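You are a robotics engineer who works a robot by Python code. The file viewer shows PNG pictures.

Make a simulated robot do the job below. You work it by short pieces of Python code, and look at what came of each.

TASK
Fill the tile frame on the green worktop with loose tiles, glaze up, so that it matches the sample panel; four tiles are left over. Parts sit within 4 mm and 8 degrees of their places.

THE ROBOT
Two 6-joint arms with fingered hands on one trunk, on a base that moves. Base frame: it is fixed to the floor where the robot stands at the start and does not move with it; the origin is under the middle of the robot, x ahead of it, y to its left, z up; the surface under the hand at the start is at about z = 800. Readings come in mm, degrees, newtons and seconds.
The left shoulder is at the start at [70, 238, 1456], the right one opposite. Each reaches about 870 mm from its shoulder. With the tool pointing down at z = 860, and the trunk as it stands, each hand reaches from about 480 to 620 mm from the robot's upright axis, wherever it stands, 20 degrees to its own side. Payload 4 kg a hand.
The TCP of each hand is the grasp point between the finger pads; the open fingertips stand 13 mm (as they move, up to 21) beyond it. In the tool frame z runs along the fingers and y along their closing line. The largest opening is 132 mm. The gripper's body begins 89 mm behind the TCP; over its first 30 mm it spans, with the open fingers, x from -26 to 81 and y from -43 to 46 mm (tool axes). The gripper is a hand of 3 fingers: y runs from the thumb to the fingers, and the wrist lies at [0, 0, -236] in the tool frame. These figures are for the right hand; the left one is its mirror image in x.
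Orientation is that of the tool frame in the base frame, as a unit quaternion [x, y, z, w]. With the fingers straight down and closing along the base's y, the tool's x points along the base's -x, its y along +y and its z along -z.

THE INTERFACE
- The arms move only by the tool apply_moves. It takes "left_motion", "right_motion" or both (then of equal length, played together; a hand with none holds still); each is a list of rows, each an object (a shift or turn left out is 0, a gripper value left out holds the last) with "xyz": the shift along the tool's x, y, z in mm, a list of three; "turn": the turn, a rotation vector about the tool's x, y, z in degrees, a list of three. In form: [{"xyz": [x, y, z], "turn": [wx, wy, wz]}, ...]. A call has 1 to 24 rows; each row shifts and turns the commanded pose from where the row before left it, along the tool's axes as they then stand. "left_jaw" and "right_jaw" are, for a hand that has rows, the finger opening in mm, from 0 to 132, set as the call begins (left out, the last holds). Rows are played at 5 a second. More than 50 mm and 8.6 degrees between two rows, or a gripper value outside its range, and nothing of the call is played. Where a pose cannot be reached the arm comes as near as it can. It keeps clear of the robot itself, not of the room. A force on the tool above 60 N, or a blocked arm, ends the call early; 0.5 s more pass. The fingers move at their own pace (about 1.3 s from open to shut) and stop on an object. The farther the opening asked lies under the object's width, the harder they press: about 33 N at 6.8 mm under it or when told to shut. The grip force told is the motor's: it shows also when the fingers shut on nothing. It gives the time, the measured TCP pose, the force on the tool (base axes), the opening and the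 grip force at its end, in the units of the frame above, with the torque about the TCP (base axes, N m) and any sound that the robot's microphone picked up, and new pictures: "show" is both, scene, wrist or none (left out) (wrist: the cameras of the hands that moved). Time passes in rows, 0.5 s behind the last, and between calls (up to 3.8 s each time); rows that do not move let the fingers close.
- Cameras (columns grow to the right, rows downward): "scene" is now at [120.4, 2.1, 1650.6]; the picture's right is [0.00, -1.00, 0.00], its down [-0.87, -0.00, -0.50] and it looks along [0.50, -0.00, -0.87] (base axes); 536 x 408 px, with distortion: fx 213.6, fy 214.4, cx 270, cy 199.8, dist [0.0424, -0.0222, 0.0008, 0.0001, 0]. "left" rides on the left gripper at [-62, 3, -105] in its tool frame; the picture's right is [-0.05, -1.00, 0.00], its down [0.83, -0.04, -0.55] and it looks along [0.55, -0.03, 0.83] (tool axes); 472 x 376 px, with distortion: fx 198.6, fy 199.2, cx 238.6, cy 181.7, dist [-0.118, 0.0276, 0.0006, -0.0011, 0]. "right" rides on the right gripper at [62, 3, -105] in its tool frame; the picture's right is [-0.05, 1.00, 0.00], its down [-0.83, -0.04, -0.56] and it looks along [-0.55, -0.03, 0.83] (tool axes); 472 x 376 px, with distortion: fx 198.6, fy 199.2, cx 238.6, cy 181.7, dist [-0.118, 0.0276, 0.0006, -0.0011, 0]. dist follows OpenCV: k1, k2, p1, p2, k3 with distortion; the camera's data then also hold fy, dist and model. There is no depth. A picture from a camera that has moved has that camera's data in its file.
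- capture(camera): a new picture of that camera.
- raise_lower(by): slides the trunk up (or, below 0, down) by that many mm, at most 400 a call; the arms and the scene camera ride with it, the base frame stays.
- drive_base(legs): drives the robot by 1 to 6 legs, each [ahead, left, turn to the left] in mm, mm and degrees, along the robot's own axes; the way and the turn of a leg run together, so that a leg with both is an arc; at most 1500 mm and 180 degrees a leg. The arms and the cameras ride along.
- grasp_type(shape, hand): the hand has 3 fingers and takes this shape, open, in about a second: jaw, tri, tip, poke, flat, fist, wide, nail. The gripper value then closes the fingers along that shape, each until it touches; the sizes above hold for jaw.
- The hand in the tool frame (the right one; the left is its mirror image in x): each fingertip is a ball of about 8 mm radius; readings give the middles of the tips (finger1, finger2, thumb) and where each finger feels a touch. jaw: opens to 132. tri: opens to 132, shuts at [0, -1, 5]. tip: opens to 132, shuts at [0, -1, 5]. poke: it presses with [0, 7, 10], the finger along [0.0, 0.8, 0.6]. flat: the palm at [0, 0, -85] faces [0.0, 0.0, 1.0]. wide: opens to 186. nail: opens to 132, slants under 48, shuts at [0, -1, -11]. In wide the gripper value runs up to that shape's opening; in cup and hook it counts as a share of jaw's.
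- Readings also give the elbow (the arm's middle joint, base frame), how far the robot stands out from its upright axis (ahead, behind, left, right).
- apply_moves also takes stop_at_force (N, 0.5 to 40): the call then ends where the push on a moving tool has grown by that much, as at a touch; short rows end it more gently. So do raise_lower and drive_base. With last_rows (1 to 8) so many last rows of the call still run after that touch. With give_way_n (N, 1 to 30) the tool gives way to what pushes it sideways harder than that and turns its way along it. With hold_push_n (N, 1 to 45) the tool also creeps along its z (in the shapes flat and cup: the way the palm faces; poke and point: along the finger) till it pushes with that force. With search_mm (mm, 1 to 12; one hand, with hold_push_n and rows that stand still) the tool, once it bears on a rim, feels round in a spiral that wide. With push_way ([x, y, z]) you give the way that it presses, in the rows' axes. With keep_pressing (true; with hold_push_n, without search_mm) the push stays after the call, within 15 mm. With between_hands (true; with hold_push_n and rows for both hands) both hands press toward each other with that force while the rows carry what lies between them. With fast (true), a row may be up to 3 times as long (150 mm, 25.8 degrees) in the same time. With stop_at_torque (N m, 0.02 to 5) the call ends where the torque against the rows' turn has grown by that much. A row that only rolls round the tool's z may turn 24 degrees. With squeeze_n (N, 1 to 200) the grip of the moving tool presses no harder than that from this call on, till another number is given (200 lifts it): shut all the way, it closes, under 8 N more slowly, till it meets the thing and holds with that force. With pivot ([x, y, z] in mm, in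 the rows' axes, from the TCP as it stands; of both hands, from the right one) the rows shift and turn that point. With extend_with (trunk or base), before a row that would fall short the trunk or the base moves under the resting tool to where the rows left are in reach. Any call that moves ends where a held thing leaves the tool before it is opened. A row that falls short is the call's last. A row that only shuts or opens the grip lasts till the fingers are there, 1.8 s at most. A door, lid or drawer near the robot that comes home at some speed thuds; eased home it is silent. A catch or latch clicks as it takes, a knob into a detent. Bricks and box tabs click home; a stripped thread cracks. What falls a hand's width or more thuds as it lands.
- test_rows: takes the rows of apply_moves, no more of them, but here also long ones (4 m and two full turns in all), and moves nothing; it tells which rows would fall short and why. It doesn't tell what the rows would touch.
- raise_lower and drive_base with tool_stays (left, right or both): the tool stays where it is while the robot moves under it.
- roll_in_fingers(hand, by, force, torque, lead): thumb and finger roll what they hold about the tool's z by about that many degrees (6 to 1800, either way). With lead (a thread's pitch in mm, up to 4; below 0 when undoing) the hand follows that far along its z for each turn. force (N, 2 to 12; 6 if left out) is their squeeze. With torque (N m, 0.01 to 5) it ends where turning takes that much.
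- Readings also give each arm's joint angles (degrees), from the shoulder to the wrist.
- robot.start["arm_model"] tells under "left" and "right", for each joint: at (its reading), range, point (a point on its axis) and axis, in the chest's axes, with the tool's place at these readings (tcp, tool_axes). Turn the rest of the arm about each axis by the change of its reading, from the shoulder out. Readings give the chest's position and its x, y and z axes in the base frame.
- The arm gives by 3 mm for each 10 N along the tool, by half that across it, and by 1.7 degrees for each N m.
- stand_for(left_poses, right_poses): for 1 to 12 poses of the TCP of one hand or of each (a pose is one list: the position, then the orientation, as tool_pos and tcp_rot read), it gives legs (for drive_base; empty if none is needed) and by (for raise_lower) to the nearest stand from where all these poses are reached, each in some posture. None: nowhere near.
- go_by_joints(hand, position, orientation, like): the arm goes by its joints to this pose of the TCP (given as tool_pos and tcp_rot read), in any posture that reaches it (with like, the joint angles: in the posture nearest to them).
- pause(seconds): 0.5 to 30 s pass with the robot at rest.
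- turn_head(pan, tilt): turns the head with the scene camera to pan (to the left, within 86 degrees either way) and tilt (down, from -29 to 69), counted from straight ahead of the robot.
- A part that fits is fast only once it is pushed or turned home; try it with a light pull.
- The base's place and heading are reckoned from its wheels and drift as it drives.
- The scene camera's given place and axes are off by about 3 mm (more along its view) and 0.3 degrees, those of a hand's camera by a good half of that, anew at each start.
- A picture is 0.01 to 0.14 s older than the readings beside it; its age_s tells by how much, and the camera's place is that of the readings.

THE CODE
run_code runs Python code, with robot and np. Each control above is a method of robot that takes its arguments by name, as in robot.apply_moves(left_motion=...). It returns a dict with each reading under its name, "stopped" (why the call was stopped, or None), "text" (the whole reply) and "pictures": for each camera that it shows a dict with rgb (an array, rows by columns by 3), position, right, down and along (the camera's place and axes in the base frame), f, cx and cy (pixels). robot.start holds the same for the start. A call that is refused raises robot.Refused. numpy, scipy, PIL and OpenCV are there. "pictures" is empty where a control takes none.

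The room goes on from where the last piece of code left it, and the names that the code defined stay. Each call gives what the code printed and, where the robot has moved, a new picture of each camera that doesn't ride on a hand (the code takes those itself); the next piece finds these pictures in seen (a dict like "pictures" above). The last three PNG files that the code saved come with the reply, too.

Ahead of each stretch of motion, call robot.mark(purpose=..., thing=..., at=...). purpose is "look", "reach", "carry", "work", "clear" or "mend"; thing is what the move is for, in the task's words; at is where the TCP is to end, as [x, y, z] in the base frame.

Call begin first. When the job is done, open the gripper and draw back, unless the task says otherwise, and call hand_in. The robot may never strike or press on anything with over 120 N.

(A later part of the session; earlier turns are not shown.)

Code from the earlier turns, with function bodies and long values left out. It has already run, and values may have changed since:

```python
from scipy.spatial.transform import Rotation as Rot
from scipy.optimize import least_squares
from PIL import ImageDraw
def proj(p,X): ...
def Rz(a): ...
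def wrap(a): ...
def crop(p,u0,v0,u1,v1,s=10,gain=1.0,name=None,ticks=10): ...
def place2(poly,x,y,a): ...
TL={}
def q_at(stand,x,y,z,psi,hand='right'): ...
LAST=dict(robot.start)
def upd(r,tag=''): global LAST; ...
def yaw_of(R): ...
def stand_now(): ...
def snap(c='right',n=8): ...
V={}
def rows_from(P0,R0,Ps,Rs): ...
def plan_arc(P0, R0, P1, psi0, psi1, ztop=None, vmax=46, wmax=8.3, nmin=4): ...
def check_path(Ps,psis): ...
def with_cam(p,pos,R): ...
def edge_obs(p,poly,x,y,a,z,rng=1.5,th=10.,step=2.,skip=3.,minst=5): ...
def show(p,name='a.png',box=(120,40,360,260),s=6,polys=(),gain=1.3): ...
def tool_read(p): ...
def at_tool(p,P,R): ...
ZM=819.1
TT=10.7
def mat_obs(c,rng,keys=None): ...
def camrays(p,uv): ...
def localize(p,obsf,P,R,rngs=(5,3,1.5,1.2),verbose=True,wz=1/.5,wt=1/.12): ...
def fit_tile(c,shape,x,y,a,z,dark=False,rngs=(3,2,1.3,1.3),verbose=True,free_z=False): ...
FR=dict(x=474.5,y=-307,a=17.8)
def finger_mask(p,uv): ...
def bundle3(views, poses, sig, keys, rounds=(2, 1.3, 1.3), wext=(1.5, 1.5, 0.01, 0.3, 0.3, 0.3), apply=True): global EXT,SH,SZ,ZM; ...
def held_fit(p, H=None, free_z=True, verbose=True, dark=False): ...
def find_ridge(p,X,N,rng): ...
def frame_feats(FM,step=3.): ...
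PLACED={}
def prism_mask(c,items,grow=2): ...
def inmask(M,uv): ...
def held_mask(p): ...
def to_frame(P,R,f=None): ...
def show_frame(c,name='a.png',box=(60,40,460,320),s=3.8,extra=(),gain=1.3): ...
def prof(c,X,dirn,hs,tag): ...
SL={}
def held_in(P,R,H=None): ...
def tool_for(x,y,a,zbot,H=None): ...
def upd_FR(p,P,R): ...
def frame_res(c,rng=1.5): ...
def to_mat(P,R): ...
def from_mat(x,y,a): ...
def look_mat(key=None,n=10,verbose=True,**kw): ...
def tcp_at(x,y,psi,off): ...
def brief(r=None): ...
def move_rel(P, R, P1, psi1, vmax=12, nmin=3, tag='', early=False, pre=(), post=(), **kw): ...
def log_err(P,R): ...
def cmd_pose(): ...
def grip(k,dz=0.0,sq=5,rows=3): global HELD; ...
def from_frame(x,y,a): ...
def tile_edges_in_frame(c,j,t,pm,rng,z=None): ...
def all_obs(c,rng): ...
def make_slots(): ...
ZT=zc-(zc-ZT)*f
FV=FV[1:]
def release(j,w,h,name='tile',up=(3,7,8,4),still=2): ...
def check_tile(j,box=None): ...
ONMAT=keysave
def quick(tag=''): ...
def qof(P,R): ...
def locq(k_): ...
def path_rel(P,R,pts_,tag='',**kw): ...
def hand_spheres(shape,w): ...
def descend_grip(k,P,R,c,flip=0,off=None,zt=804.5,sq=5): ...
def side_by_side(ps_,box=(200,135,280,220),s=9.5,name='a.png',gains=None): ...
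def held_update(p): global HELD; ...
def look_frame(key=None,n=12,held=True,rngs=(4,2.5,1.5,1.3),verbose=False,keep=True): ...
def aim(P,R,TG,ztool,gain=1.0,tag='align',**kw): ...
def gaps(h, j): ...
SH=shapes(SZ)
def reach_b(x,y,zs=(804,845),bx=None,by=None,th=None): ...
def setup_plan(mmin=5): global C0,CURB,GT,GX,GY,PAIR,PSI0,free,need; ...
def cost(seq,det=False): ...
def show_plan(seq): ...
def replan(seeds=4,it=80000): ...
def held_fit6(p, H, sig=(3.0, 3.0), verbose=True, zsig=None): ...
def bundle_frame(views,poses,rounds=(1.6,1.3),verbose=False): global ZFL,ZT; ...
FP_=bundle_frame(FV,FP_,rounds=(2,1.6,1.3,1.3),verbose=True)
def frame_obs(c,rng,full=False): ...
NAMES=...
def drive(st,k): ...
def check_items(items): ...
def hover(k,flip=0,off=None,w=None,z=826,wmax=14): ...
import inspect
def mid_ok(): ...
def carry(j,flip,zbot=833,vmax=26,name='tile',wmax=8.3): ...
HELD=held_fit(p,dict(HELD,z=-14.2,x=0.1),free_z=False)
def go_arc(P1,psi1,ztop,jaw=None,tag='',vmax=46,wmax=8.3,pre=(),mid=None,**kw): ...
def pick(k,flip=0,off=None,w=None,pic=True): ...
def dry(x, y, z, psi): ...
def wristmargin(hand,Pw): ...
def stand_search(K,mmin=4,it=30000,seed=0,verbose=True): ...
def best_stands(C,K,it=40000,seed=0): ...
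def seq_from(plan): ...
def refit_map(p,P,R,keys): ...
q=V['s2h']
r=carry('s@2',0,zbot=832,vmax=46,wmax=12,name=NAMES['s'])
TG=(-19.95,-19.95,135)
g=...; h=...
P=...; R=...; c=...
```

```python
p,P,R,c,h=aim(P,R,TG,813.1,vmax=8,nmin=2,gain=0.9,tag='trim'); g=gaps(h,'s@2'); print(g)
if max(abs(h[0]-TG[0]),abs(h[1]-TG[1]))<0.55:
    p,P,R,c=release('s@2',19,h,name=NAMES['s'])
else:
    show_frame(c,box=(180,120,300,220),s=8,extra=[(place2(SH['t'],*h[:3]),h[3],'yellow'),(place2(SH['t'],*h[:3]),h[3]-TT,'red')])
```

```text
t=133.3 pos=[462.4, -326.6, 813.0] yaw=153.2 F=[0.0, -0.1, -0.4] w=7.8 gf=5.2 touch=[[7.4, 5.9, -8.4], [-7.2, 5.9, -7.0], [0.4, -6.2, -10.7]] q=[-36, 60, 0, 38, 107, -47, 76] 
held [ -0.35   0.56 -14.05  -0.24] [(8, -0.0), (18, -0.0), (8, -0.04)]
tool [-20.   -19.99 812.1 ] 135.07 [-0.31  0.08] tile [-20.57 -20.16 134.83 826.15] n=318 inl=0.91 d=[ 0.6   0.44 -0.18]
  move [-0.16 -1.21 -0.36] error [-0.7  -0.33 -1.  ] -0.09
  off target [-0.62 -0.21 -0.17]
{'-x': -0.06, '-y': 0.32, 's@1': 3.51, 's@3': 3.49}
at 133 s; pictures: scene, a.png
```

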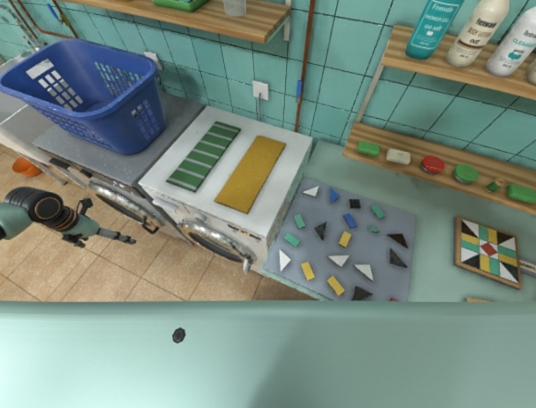

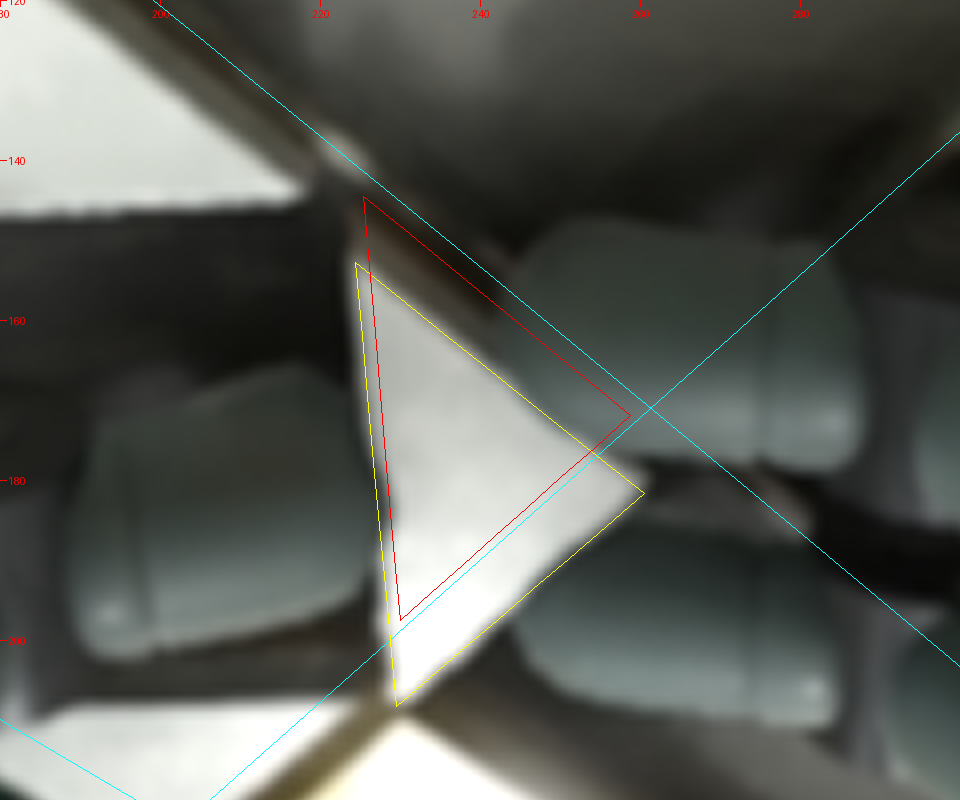

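```python
p,P,R,c=release('s@2',19,(h[0]+.4,h[1]+.3,h[2]),name=NAMES['s'])
FP_=bundle_frame(FV,FP_)
```

```text
t=135.7 pos=[463.4, -326.7, 834.9] yaw=153.2 F=[-0.9, 0.2, 0.1] w=17.8 gf=0.1 touch=None q=[-48, 66, 0, 47, 116, -43, 79] 
tool [-19.27 -19.98 835.06] 135.05 [-0.3  -0.01] tile  n=343 inl=0.89 d=[-0.48 -0.55  0.03]
tile [-20.12 -20.07 134.48 823.42] [(17, -0.0), (34, -0.0), (18, -0.01)] mad 0.1
tile [-20.31 -19.87 134.54 822.89] [(17, 0.01), (34, 0.1), (18, 0.1)] mad 0.1
off slot [-0.53 -0.08 -0.46] free z 0.53
{'a': 90.53, 'b': 103.15, 'zr': 819.1, 'zf': 814.72, 'g': 30.5, 'rho': 1.95, 'e': -0.2} ZT 822.58
{'G@1': (-0.7, 0.7, -0.1), 'Y@2': (-0.6, -0.1, 0.5), 's@1': (0.4, 0.2, -1.4), 's@0': (0.2, 0.1, 0.0), 's@3': (0.5, -0.5, -0.2), 's@2': (-0.5, -0.1, -0.4)}
at 136 s; pictures: scene, a.png
```

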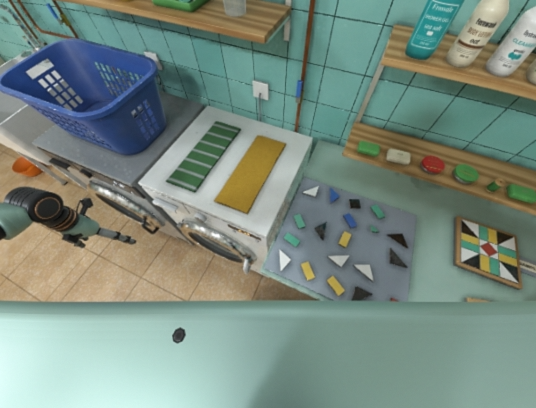

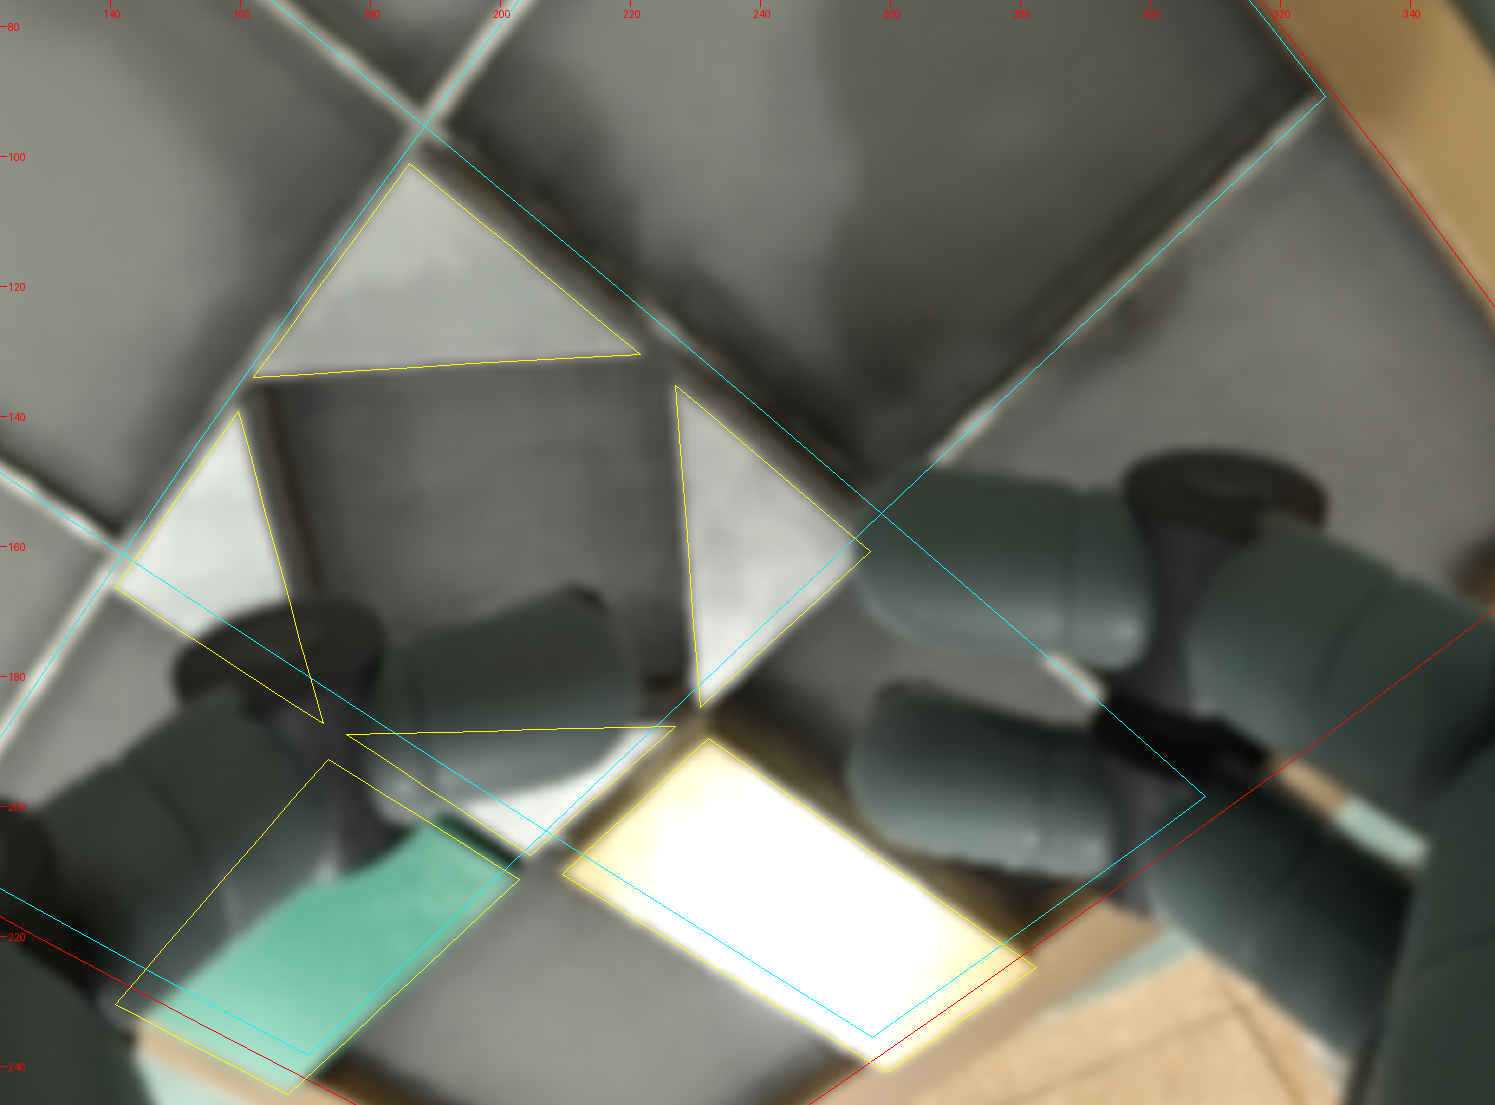

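```python
check_items([('RD','R@0',180,90,0,0),('RD','R@0',180,180,0,0),('G1','G@0',180,180,0,0),('G1','G@2',180,0,0,0),('W3','W@0',0,0,0,0),('B2','B@0',0,0,0,0),('B3','B@0',0,0,0,0),('Y2','Y@0',180,180,0,0)])
p,P,R,c=pick('RD',180)
```

```text
RD R@0 [(0, np.float64(20.8)), (0, np.float64(16.0)), (0, np.float64(26.6)), (0, np.float64(13.3))]
RD R@0 [(0, np.float64(20.8)), (0, np.float64(16.0)), (0, np.float64(26.6)), (0, np.float64(13.3))]
G1 G@0 [(1, np.float64(34.0)), (5, np.float64(34.1)), (0, np.float64(38.4)), (0, np.float64(26.9))]
G1 G@2 [(1, np.float64(34.0)), (5, np.float64(34.1)), (0, np.float64(19.5)), (0, np.float64(5.7))]
W3 W@0 [(5, np.float64(33.7)), (5, np.float64(29.4)), (0, np.float64(31.0)), (0, np.float64(19.6))]
B2 B@0 [(5, np.float64(40.7)), (5, np.float64(38.2)), (6, np.float64(12.7)), (0, np.float64(7.1))]
B3 B@0 [(1, np.float64(8.1)), (1, np.float64(7.5)), (6, np.float64(12.7)), (0, np.float64(7.1))]
Y2 Y@0 [(1, np.float64(20.8)), (1, np.float64(21.5)), (3, np.float64(26.1)), (0, np.float64(39.0))]
clearance (15.8, 'B4')
Traceback (most recent call last):
  File "code117", line 2, in <module>
    p,P,R,c=pick('RD',180)
            ~~~~^^^^^^^^^^
  File "code102", line 3, in pick
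    p,P,R,c=hover(k,flip,off=off,w=w)
            ~~~~~^^^^^^^^^^^^^^^^^^^^
  File "code81", line 19, in hover
    r=go_arc([x_,y_,z],a_,845,jaw=w or WOPEN[t['s']],tag='hover',wmax=wmax)
  File "code98", line 9, in go_arc
    assert best is not None,'no path'
           ^^^^^^^^^^^^^^^^
AssertionError: no path
at 136 s; pictures: scene
```

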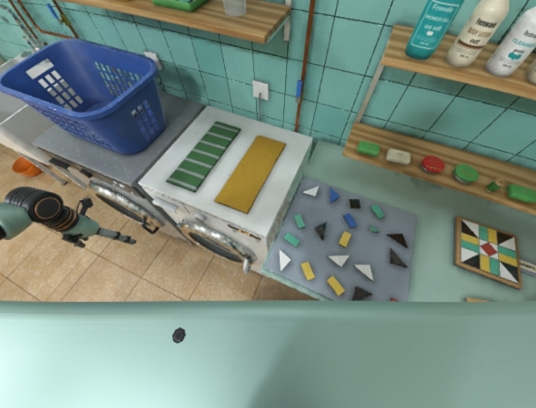

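```python
s_=inspect.getsource(plan_arc).replace("nmin=4):","nmin=4,bow=0):").replace("C[:,2]=Bz@cz","C[:,2]=Bz@cz; nn=np.array([(P1-P0)[1],-(P1-P0)[0]])/max(D,1e-6); nn*=np.sign(nn[0]); C[:,:2]+=(4*h*(1-h)*bow)[:,None]*nn")
exec(s_); PLAN_ARC_SRC=s_
def go_arc(P1,psi1,ztop,jaw=None,tag='',vmax=46,wmax=8.3,pre=(),mid=None,**kw):
    P0,R0=cmd_pose(); a0=yaw_of(R0); Pa=P0+R0@np.sum([r['xyz'] for r in pre],0) if pre else P0
    q1=q_at(stand_now(),*P1,psi1); assert q1 is not None,'out of reach'
    best=None
    for d in (wrap(psi1-a0),wrap(psi1-a0)+360,wrap(psi1-a0)-360):
        if abs(d)>345: continue
        for bow in (0,15,30,50,75,-15,-30,-50):
            Ps,Rs,psis=plan_arc(Pa,R0,np.array(P1,float),a0,a0+d,ztop,vmax=vmax,wmax=wmax,bow=bow); c=check_path(np.vstack([Pa,Ps]),np.r_[a0,psis])
            if c is not None and c[1]<60:
                sc=len(Ps)+abs(bow)/50+max(0,10-c[0][0])*.5+max(0,3-c[0].min())*3+max(0,c[1]-20)*.2
                if best is None or sc<best[0]: best=(sc,Ps,Rs,c,d,bow)
                if sc<len(Ps)+abs(bow)/50+.01: break
    assert best is not None,'no path'
    _,Ps,Rs,c,d,bow=best; print('rows',len(Ps)+len(pre),'turn',round(d),'bow',bow,'margins',c[0],c[1]); assert c[0].min()>0.5
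    rows=list(pre)+rows_from(Pa,R0,Ps,Rs); n=len(rows); parts=[rows] if n<=24 else [rows[:n//2],rows[n//2:]]
    if max(np.linalg.norm(r_.get('turn',0)) for r_ in rows)>8.55: kw['fast']=True
    for i,rw in enumerate(parts):
        tx=robot.test_rows(right_motion=rw)['text']; assert 'every row is in reach' in tx,tx
        a=dict(right_motion=rw,**kw)
        if jaw is not None and i==0: a['right_jaw']=float(jaw)
        r=upd(robot.apply_moves(**a),tag); brief()
        if r['stopped']: break
        if mid and i<len(parts)-1 and not mid(): r=dict(r,stopped='mid check'); break
    return r
p,P,R,c=pick('RD',180)
```

```text
clearance (15.8, 'B4')
rows 11 turn 25 bow 75 margins [ 6. 63. 99. 30. 48. 56. 26.] 14.4
t=138.4 pos=[408.8, 28.8, 824.5] yaw=178.1 F=[-0.5, 0.6, 0.6] w=48.3 gf=0.0 touch=None q=[-50, 50, 0, 114, 36, -58, 141] 
loc {'n': 156, 'mad': 0.24025365706700524, 'inl': 0.6153846153846154, 'd': array([ 1.64,  1.76, -0.03,  0.16,  0.24,  0.78])}
tool [410.27  30.99 824.82] 178.89 [-0.47  0.19]
Traceback (most recent call last):
  File "code118", line 27, in <module>
    p,P,R,c=pick('RD',180)
            ~~~~^^^^^^^^^^
  File "code102", line 6, in pick
    assert np.hypot(par[0]-t['x'],par[1]-t['y'])<1.5 and abs(wrap(par[2]-t['a']))<3 and not LAST['stopped'],(par,per)
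           ^^^^^^^^^^^^^^^^^^^^^^^^^^^^^^^^^^^^^^^^^^^^^^^^^^^^^^^^^^^^^^^^^^^^^^^^^^^^^^^^^^^^^^^^^^^^^^^^
AssertionError: (array([407.23649611,  27.72996003,   1.42439875, 818.88303856]), [(35, -0.09), (31, -0.4), (20, -0.91), (35, -0.1)])
at 138 s; pictures: scene, b.png
```

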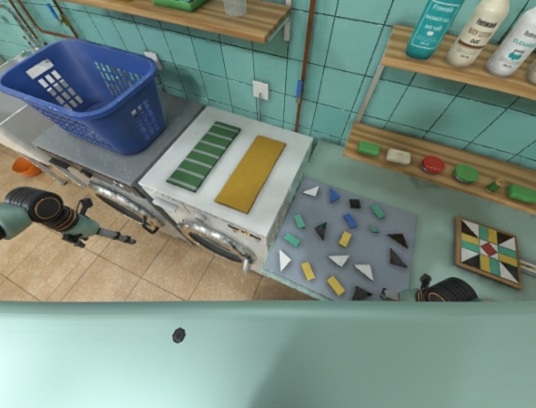

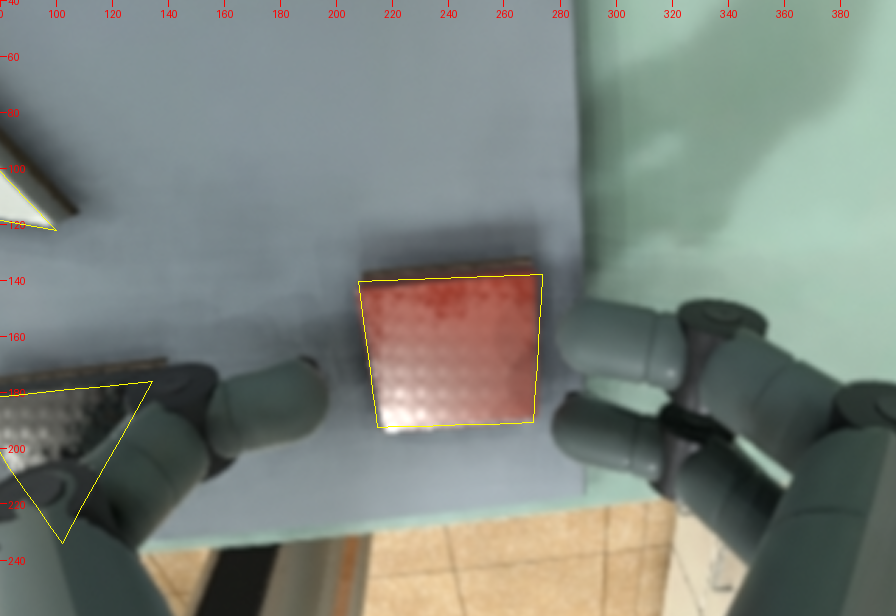

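```python
p=V['RDh']; P,R,info=localize(p,lambda c,r: mat_obs(c,r,[k for k in ONMAT if k!='RD']),*to_mat(*tool_read(p)),rngs=(6,3,1.5,1.2)); c=at_tool(p,P,R); print(P,yaw_of(R))
t=TL['RD']; par,per=fit_tile(c,'Q',t['x'],t['y'],t['a'],ZM,rngs=(4,3,2,1.3,1.3))
show(c,box=(190,120,290,205),s=12,polys=[(place2(SH['Q'],*par[:3]),ZM,'yellow'),(place2(SH['Q'],*par[:3]),ZM-TT,'cyan')],gain=1.1)
```

```text
loc {'n': 121, 'mad': 0.09493300649995463, 'inl': 0.9338842975206612, 'd': array([-2.16, -0.26,  0.61,  0.11,  0.05, -0.91])}
[408.10681218  30.72746358 825.46607196] 177.97923014727664
tile [409.11  27.8    0.63 818.88] [(32, -0.2), (15, -0.2), (32, -0.7), (22, -0.0)] mad 0.3
at 138 s; pictures: a.png
```

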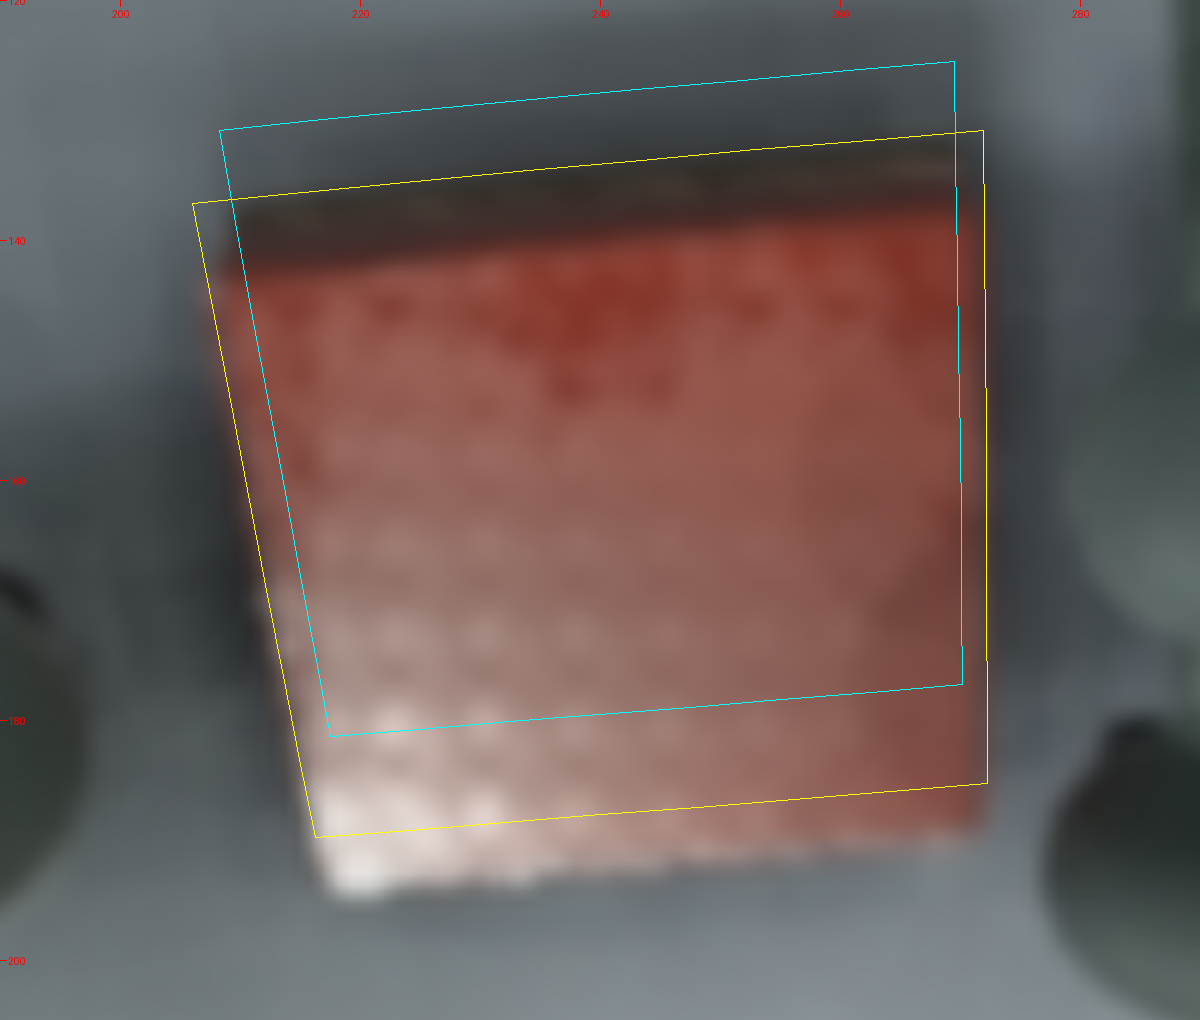

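```python
par,per=fit_tile(c,'Q',405.4,27.8,0.6,ZM,rngs=(2,1.3,1.3))
assert max(abs(e[1]) for e in per)<0.5
TL['RD'].update(x=par[0],y=par[1],a=par[2])
p,P,R,c=look_mat('RDh',rngs=(4,2,1.5,1.2))
p,P,R,c,par=descend_grip('RD',P,R,c,flip=180); HELD['x0']=HELD['x']
show(c,box=(170,115,310,235),s=7,polys=[(place2(SH['Q'],*par[:3]),ZM,'yellow')],gain=1.1)
```

```text
tile [404.72  27.7    0.91 818.88] [(35, -0.19), (34, -0.36), (29, -0.69), (35, -0.09)] mad 0.21
Traceback (most recent call last):
  File "code120", line 2, in <module>
    assert max(abs(e[1]) for e in per)<0.5
           ^^^^^^^^^^^^^^^^^^^^^^^^^^^^^^^
AssertionError
at 138 s; pictures: none, as the robot has not moved
```

```python
TL['RD'].update(x=par[0],y=par[1],a=par[2])
p,P,R,c,par=descend_grip('RD',P,R,c,flip=180); HELD['x0']=HELD['x']
show(c,box=(170,115,310,235),s=7,polys=[(place2(SH['Q'],*par[:3]),ZM,'yellow')],gain=1.1)
```

```text
tile [404.72  27.72   0.95 818.88] [(35, -0.2), (34, -0.36), (29, -0.58), (35, -0.09)] mad 0.23
t=139.6 pos=[405.3, 24.2, 805.8] yaw=-178.9 F=[-0.6, -0.4, 1.8] w=48.4 gf=0.1 touch=[None, [-12.6, 28.5, -2.7], None] q=[-48, 45, 0, 110, 34, -58, 133] 
tool [404.92  26.52 805.41] -178.97 [-0.13 -0.16]
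  move [ -3.38  -3.51 -21.08] error [ 0.19 -0.69  1.03] 0.09
tile in tool [ -0.29  -1.09 -13.47]
t=140.7 pos=[406.1, 24.4, 804.8] yaw=-178.9 F=[-1.2, -0.9, 2.9] w=37.6 gf=5.3 touch=[[11.2, 20.1, -7.2], [-11.1, 19.4, -8.8], [0.1, -21.3, -12.8]] q=[-48, 45, 0, 110, 34, -58, 133] 
tool [405.54  25.94 804.81] -179.13 [ 0.1  -0.08]
tile [404.37  26.7    0.63 818.88] [(20, -0.01), (34, -0.11), (7, -0.11), (34, -0.05)] mad 0.18
HELD {'k': 'RD', 's': 'Q', 'x': -1.14, 'y': -0.76, 'z': -14.08, 'a': -0.24}
at 141 s; pictures: scene, a.png
```

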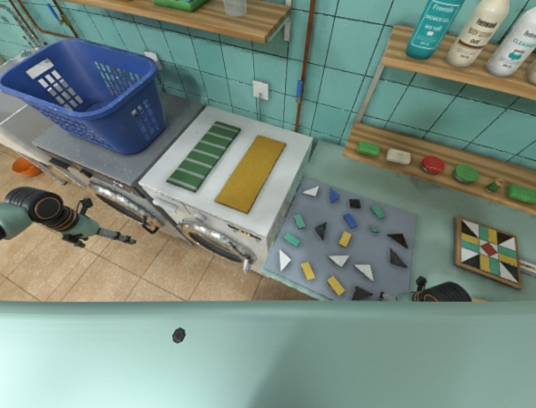

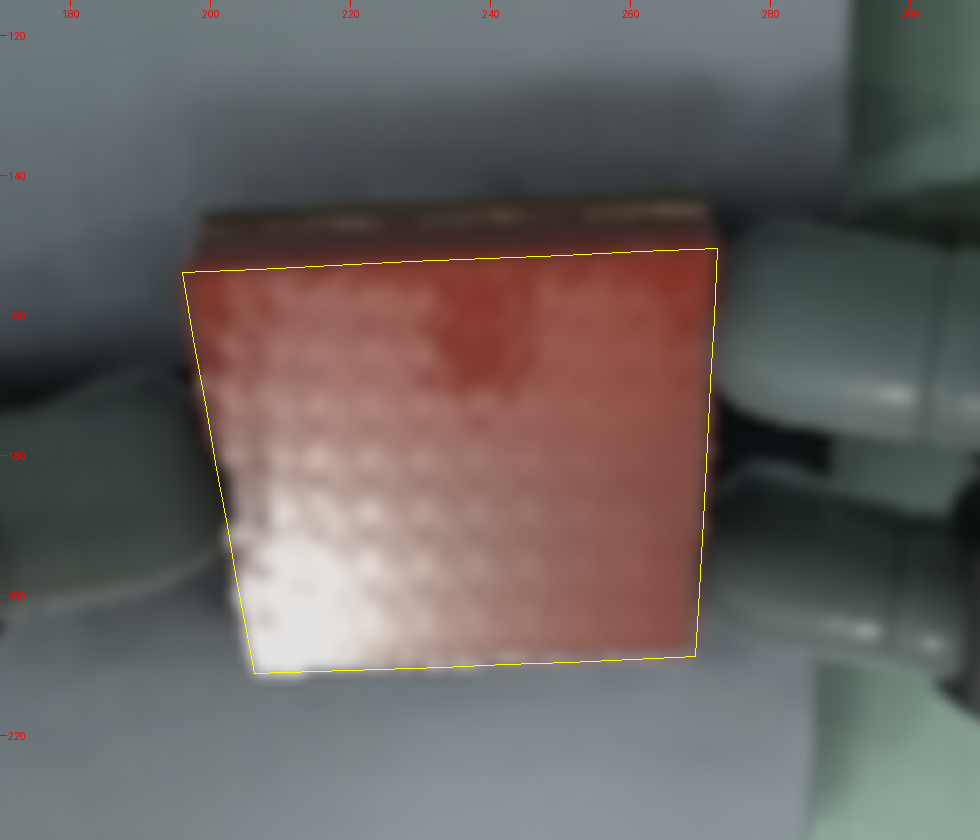

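```python
r=carry('R@0',180,zbot=832,vmax=34,wmax=12,name=NAMES['R']); print(r['stopped'])
if not r['stopped']:
    p,P,R,c=look_frame('R0h',rngs=(6,3,1.5,1.3)); print(FR,LAST['right_fingertips'])
    h=held_in(P,R); print(gaps(h,'R@0'), gaps((0,0,45),'R@0')); held_fit6(p,HELD)
    show_frame(c,box=(130,90,350,260),s=5,extra=[(place2(SH['Q'],*h[:3]),h[3],'yellow'),(place2(SH['Q'],*h[:3]),h[3]-TT,'red')]+[(place2(SH[q['s']],q['x'],q['y'],q['a']),ZT,'yellow') for q in PLACED.values()])
```

```text
rows 16 turn 62 bow 75 margins [16. 64. 99. 31. 54. 57. 35.] 15.6
t=144.7 pos=[476.7, -301.5, 827.6] yaw=-116.7 F=[0.0, -0.2, -0.2] w=36.4 gf=4.9 touch=[[12.4, 19.1, -10.9], [-10.8, 18.5, -11.6], [-0.3, -20.3, -11.8]] q=[-48, 66, 0, 52, 111, -41, -3] 
None
held [  0.12  -0.62 -14.6   -1.05] [(3, 0.1), (32, -0.0), (16, 0.01), (35, 0.01)]
tool [  0.87   1.28 827.76] -134.85 [-0.38  0.04] tile [   0.61    1.79 -135.9   842.35] n=325 inl=0.93 d=[ 0.45  1.1  -0.03]
{'x': np.float64(475.10237368096597), 'y': np.float64(-302.6191344142561), 'a': np.float64(18.159485229385666)} [[11.9, 24.8, -11.3], [-12.4, 24.8, -11.8], [0.5, -27.5, -11.2]]
{'-x': 1.92, '+x': 0.71, '-y': 3.11, '+y': -0.48, 's@1': 0.5, 's@0': -0.11, 's@3': 3.02, 's@2': 3.67} {'-x': 1.31, '+x': 1.31, '-y': 1.31, '+y': 1.31, 's@1': 1.06, 's@0': 1.87, 's@3': 2.3, 's@2': 1.99}
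[  0.32  -0.7  -14.94] yaw -0.54 tilt [1.07 0.26] [0.04, -0.0, 0.03, -0.01]
at 145 s; pictures: scene, a.png
```

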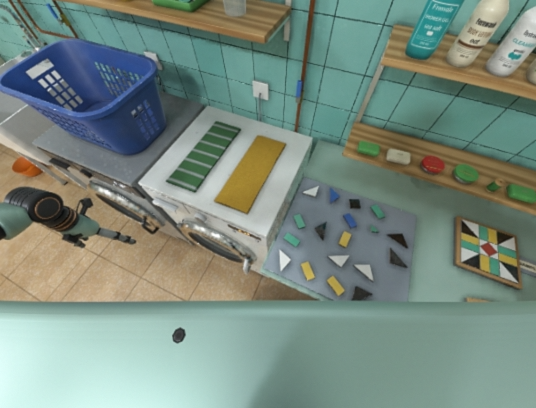

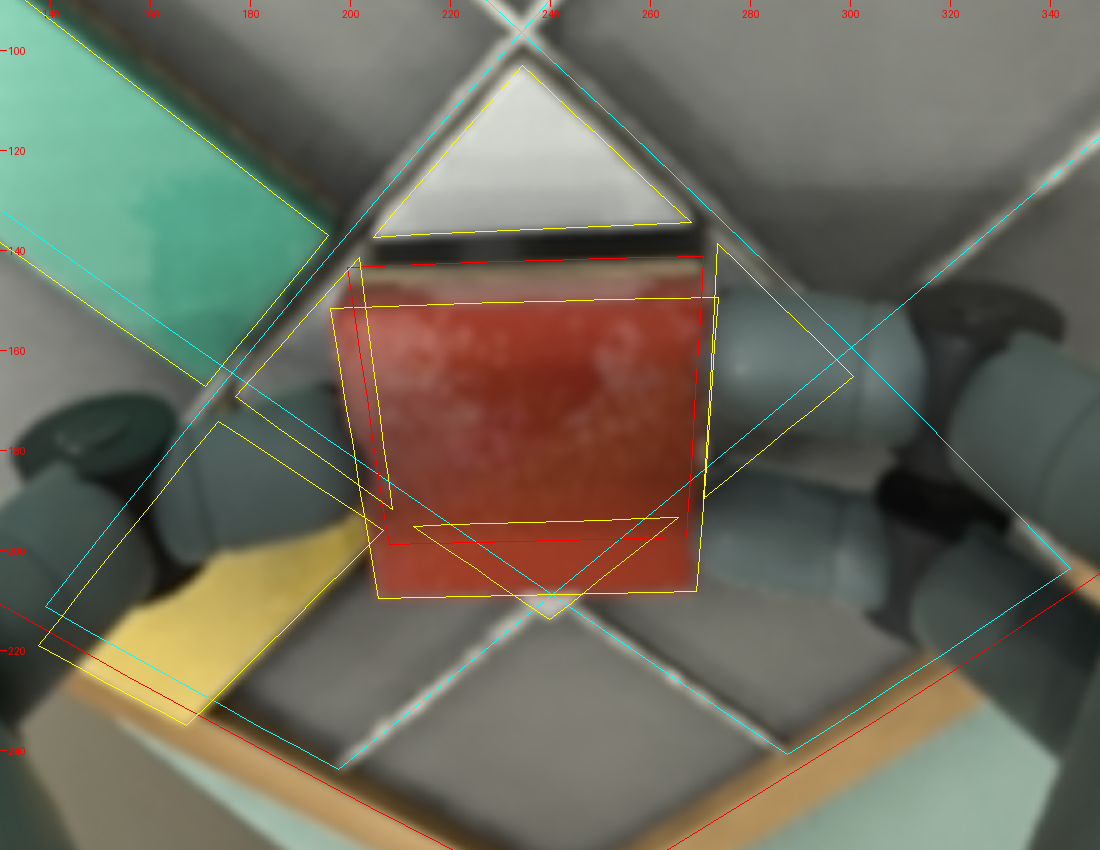

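```python
def place(j,TG,ztool,w,name,P,R,gmin=0.45,tries=3,box=(130,90,350,260),tol=0.5):
    for i in range(tries):
        p,P,R,c,h=aim(P,R,TG,ztool if i==0 else (P[2] if abs(P[2]-ztool)<0.6 else ztool),vmax=8,early=(i==0),nmin=3 if i==0 else 2,gain=1 if i==0 else .85,tag='align' if i==0 else 'trim'); g=gaps(h,j); print(g)
        if LAST['stopped'] or abs(LAST['right_contact_force'][2])>4: print('CHECK'); break
        if min(g.values())>=gmin and np.hypot(h[0]-TG[0],h[1]-TG[1])<tol+.25: return release(j,w,h,name=name)+(None,)
    s=SH[SL[j]['s']]
    show_frame(c,box=box,s=5,extra=[(place2(s,*h[:3]),h[3],'yellow'),(place2(s,*h[:3]),h[3]-TT,'red')]+[(place2(SH[q['s']],q['x'],q['y'],q['a']),ZT,'yellow') for q in PLACED.values()])
    return p,P,R,c,h
p,P,R,c,h=place('R@0',(0.25,-0.05,-135.3),820.8,47,NAMES['R'],P,R,gmin=0.65,tries=2)
```

```text
t=145.5 pos=[477.7, -301.6, 822.0] yaw=-116.2 F=[0.6, 0.9, -0.3] w=36.5 gf=4.7 touch=[[11.8, 19.0, -11.7], [-11.5, 19.8, -11.2], [-0.2, -21.9, -11.9]] q=[-44, 64, 0, 50, 109, -42, -5] 
held [ -0.85  -1.03 -12.92  -0.44] [(6, -0.15), (34, 0.04), (16, -0.12), (34, 0.06)]
tool [  1.63  -0.   821.2 ] -134.34 [0.16 0.19] tile [   0.26    0.07 -134.78  834.11] n=326 inl=0.95 d=[-0.79  0.32 -0.16]
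  move [-0.25 -1.85 -6.96] error [1.02 0.57 0.4 ] -0.08
  off target [0.01 0.12 0.52]
{'-x': 1.57, '+x': 1.05, '-y': 1.38, '+y': 1.25, 's@1': 1.12, 's@0': 1.58, 's@3': 2.08, 's@2': 2.15}
t=147.8 pos=[476.9, -301.6, 842.4] yaw=-116.2 F=[0.7, -0.7, -0.1] w=48.6 gf=0.0 touch=None q=[-55, 70, 0, 56, 119, -38, -5] 
tool [  2.07  -0.13 842.08] -134.34 [0.06 0.13] tile  n=356 inl=0.96 d=[ 0.77 -0.67  0.32]
tile [   4.52    4.03 -134.52  835.02] [(28, 0.22), (33, -0.0), (35, 0.09), (34, -0.04)] mad 0.2
tile [   1.95    0.76 -133.59  822.58] [(25, 0.05), (35, 0.0), (4, 1.05), None] mad 0.13
off slot [1.95 0.76 1.41] free z 12.44
at 148 s; pictures: scene, a.png
```

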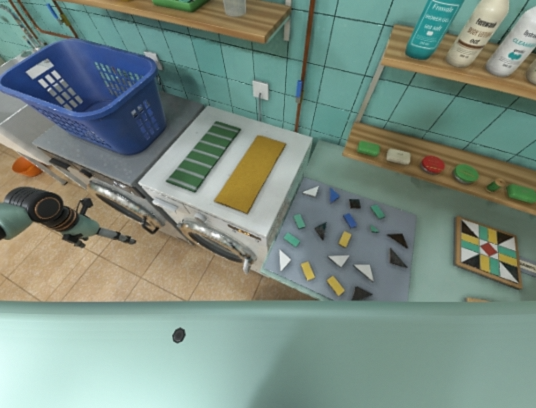

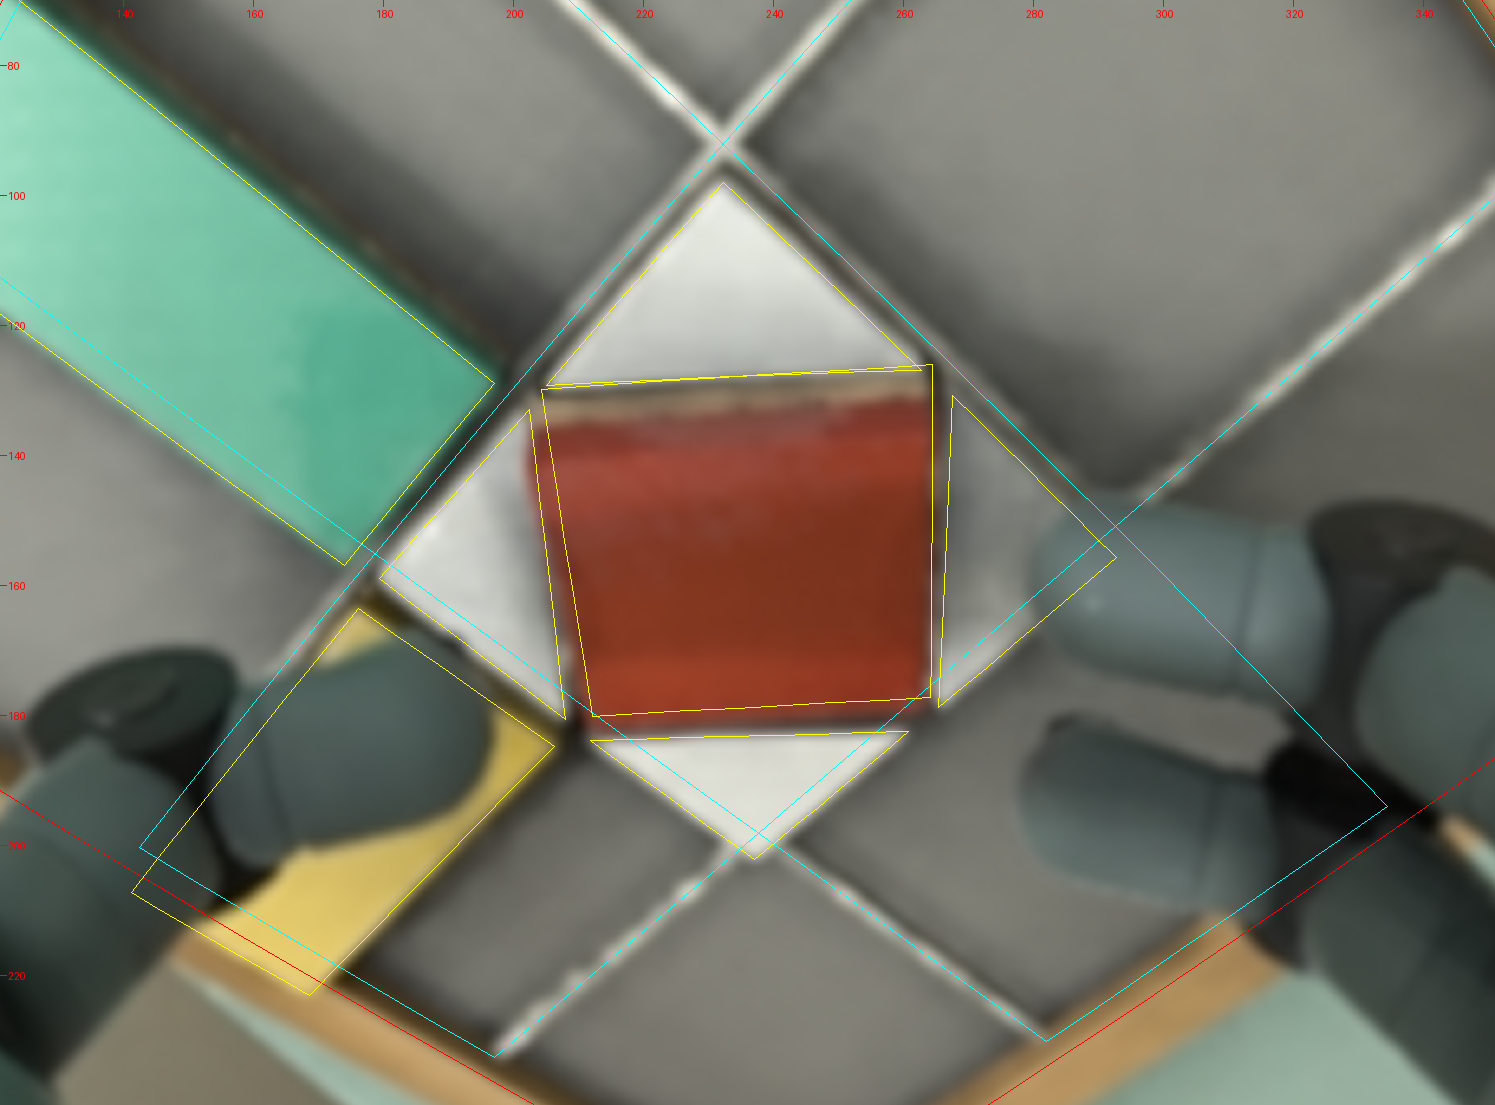

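```python
def pose6(q): return Rot.from_rotvec([q[4],q[5],0],degrees=True).as_matrix()@Rz(np.radians(q[3]))
def fit6(c,shape,par,dark=False,rngs=(3,2,1.3,1.3),sig=20,verbose=True):
    # par: x,y,ztop,yaw,tilt x,tilt y in the axes of camera dict c
    par=np.array(par,float); poly=SH[shape]; Rc=np.stack([c['right'],c['down'],c['along']],1); pos=np.array(c['position']); z0=par[2]
    cam=lambda q:(pose6(q).T@(pos-q[:3]),pose6(q).T@Rc)
    for rng in rngs:
        o=edge_obs(with_cam(c,*cam(par)),poly,0,0,0,0,rng=rng,th=TT,step=1.,skip=2.5,minst=4)
        if dark: o={a:b[o['side']<0.4] for a,b in o.items()}
        dr=camrays(c,o['uv'])
        def raw(q):
            ps,Rq=cam(q); D=dr@Rq.T; E=ps[:2]-D[:,:2]*(ps[2]/D[:,2])[:,None]; return ((E-o['pts'])*o['ns']).sum(1)*o['k']
        def res(q):
            r=raw(q); return np.r_[np.sign(r)*np.sqrt(np.log1p((r/max(.25,rng/6))**2))*0.5,q[4]/sig,q[5]/sig,(q[2]-z0)/20]
        par=least_squares(res,par).x
    r=raw(par); top_=par[:3]+np.c_[poly,np.zeros(len(poly))]@pose6(par).T; bot=top_-TT*pose6(par)[:,2]
    if verbose: print(par.round(2),[(int((o['ids']==i).sum()),round(float(np.median(r[o['ids']==i])),2)) for i in range(len(poly)) if (o['ids']==i).any()]); print('top',top_.round(1).tolist()); print('bot',bot.round(1).tolist())
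    return par,top_,bot
def show3(c,sets,box,s=8,name='a.png',gain=1.3):
    I=crop(c,*box,s=s,ticks=20,gain=gain); d=ImageDraw.Draw(I); o=np.array(box[:2])
    for X,col in sets:
        X=np.vstack([X,X[:1]]); Q=np.vstack([np.linspace(a,b,8) for a,b in zip(X,X[1:])]); d.line([tuple(v) for v in (proj(c,Q)-o)*s],fill=col)
    I.save(name)
par6,tp,bt=fit6(c,'Q',[-1.5,-1.5,827.8,-135,10.6,-10.6])
show3(c,[(tp,'yellow'),(bt,'cyan')]+[(np.c_[place2(SH[q['s']],q['x'],q['y'],q['a']),np.full(len(SH[q['s']]),ZT)],'lime') for j,q in PLACED.items() if j[0]=='s'],(175,90,300,210),s=10)
for j in ('s@0','s@1','s@2','s@3'):
    t=PLACED[j]; print(j,np.round([t['x'],t['y'],t['a']],2),end=' '); fit_tile(c,'t',t['x'],t['y'],t['a'],ZT)
```

```text
[   2.57    2.59  838.28 -132.66   11.46  -12.13] [(31, -0.01), (24, -0.03), (19, -0.04), (35, 0.02)]
top [[4.3, -25.1, 833.0], [30.1, 3.1, 844.4], [0.9, 30.2, 843.6], [-25.0, 2.1, 832.2]]
bot [[6.5, -23.0, 822.7], [32.3, 5.2, 834.1], [3.1, 32.4, 833.4], [-22.7, 4.2, 821.9]]
s@0 [ 20.    19.85 -44.99] tile [ 20.01  19.87 -43.86 822.58] [None, (34, -0.01), None] mad 0.1
s@1 [-19.38  19.96  43.63] tile [-19.57  19.96  43.89 822.58] [(22, -0.0), None, None] mad 0.05
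s@2 [-20.34 -19.88 134.57] tile [-20.41 -19.96 134.56 822.58] [(22, -0.1), (34, -0.2), (22, -0.1)] mad 0.1
s@3 [  20.29  -20.27 -135.24] tile [  20.29  -20.06 -134.14  822.58] [None, None, (11, 0.0)] mad 0.0
at 148 s; pictures: a.png
```

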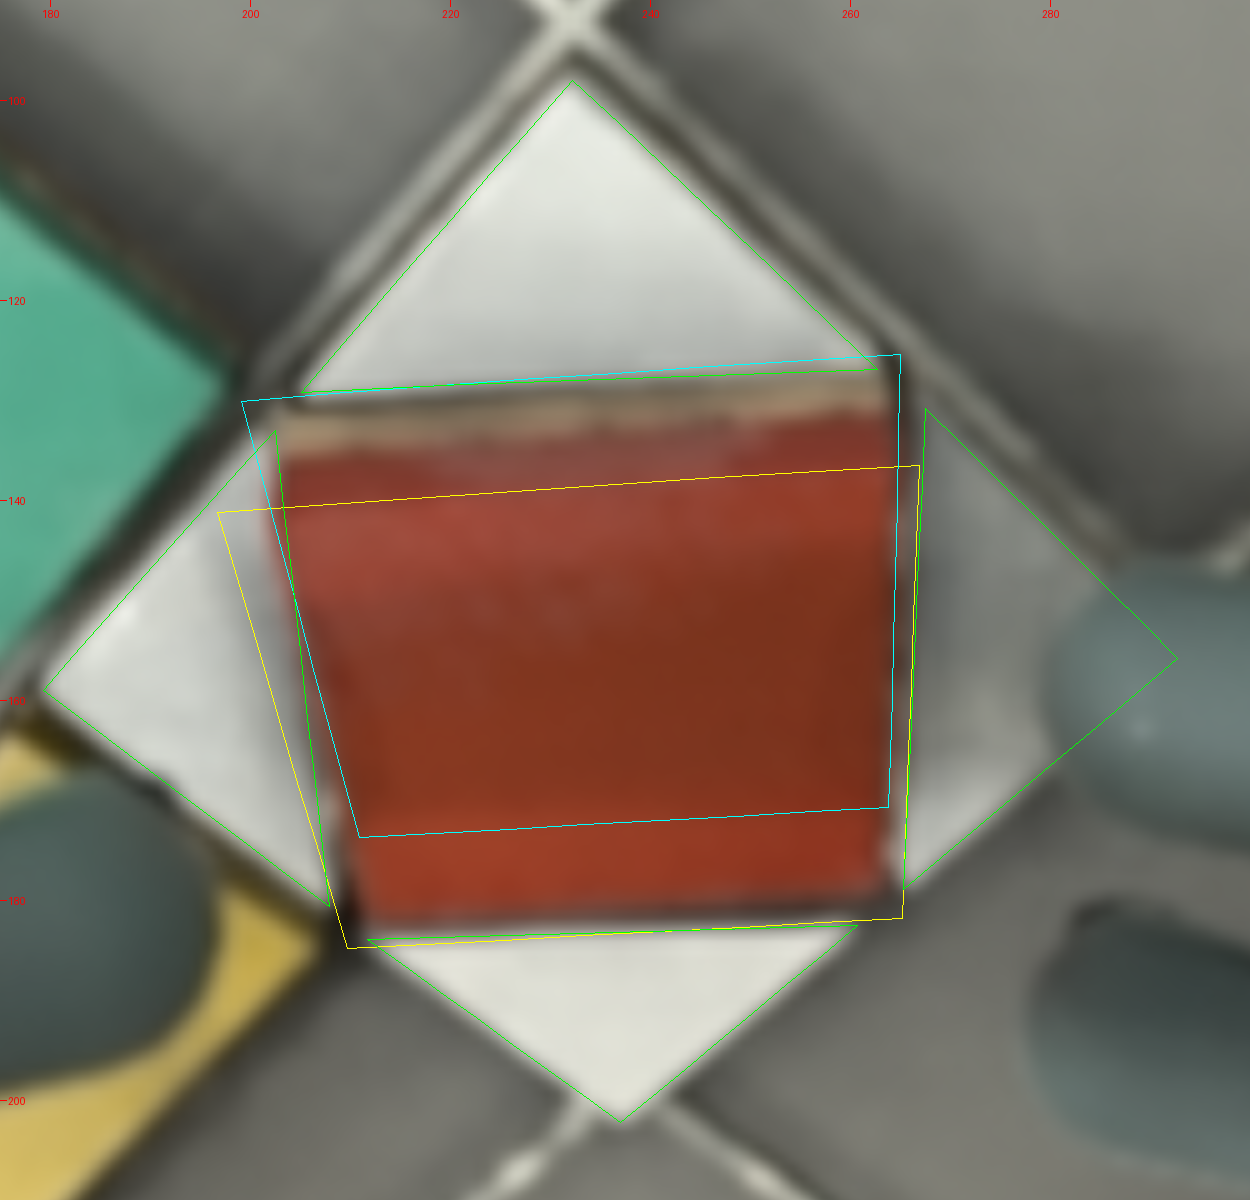

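```python
q=snap(n=30); c=at_tool(q,P,R)
crop(c,190,115,280,195,s=14,ticks=10,gain=1.6).save('b.png')
for z,tl in ((824,3),(825,5),(826.5,8)):
    par6,tp,bt=fit6(c,'Q',[0,0.3,z,-135,tl*.7,-tl*.7],rngs=(1.5,1.3,1.3))
```

```text
[   1.06    0.64  828.99 -131.67   -0.72   -5.27] [(24, -0.02), (26, 0.03), (6, 0.15), (35, -0.03)]
top [[2.7, -27.5, 829.5], [29.1, 2.3, 831.6], [-0.6, 28.8, 828.5], [-27.0, -1.0, 826.4]]
bot [[3.7, -27.7, 818.8], [30.1, 2.2, 820.9], [0.4, 28.7, 817.8], [-26.0, -1.2, 815.8]]
[   1.77    1.58  829.51 -131.62    5.69   -8.17] [(23, 0.0), (35, -0.0), (22, 0.0), (19, -0.01)]
top [[3.6, -26.5, 827.0], [29.6, 3.0, 833.7], [-0.1, 29.6, 832.1], [-26.1, 0.1, 825.4]]
bot [[5.1, -25.4, 816.4], [31.2, 4.1, 823.1], [1.4, 30.7, 821.5], [-24.6, 1.2, 814.8]]
[   1.48    1.25  830.59 -131.11    0.85   -6.35] [(23, -0.02), (35, 0.0), (21, -0.06), (29, 0.05)]
top [[3.4, -26.9, 830.4], [29.5, 3.1, 833.7], [-0.4, 29.4, 830.8], [-26.5, -0.6, 827.4]]
bot [[4.6, -26.7, 819.8], [30.6, 3.3, 823.1], [0.7, 29.6, 820.2], [-25.3, -0.5, 816.8]]
at 148 s; pictures: b.png
```

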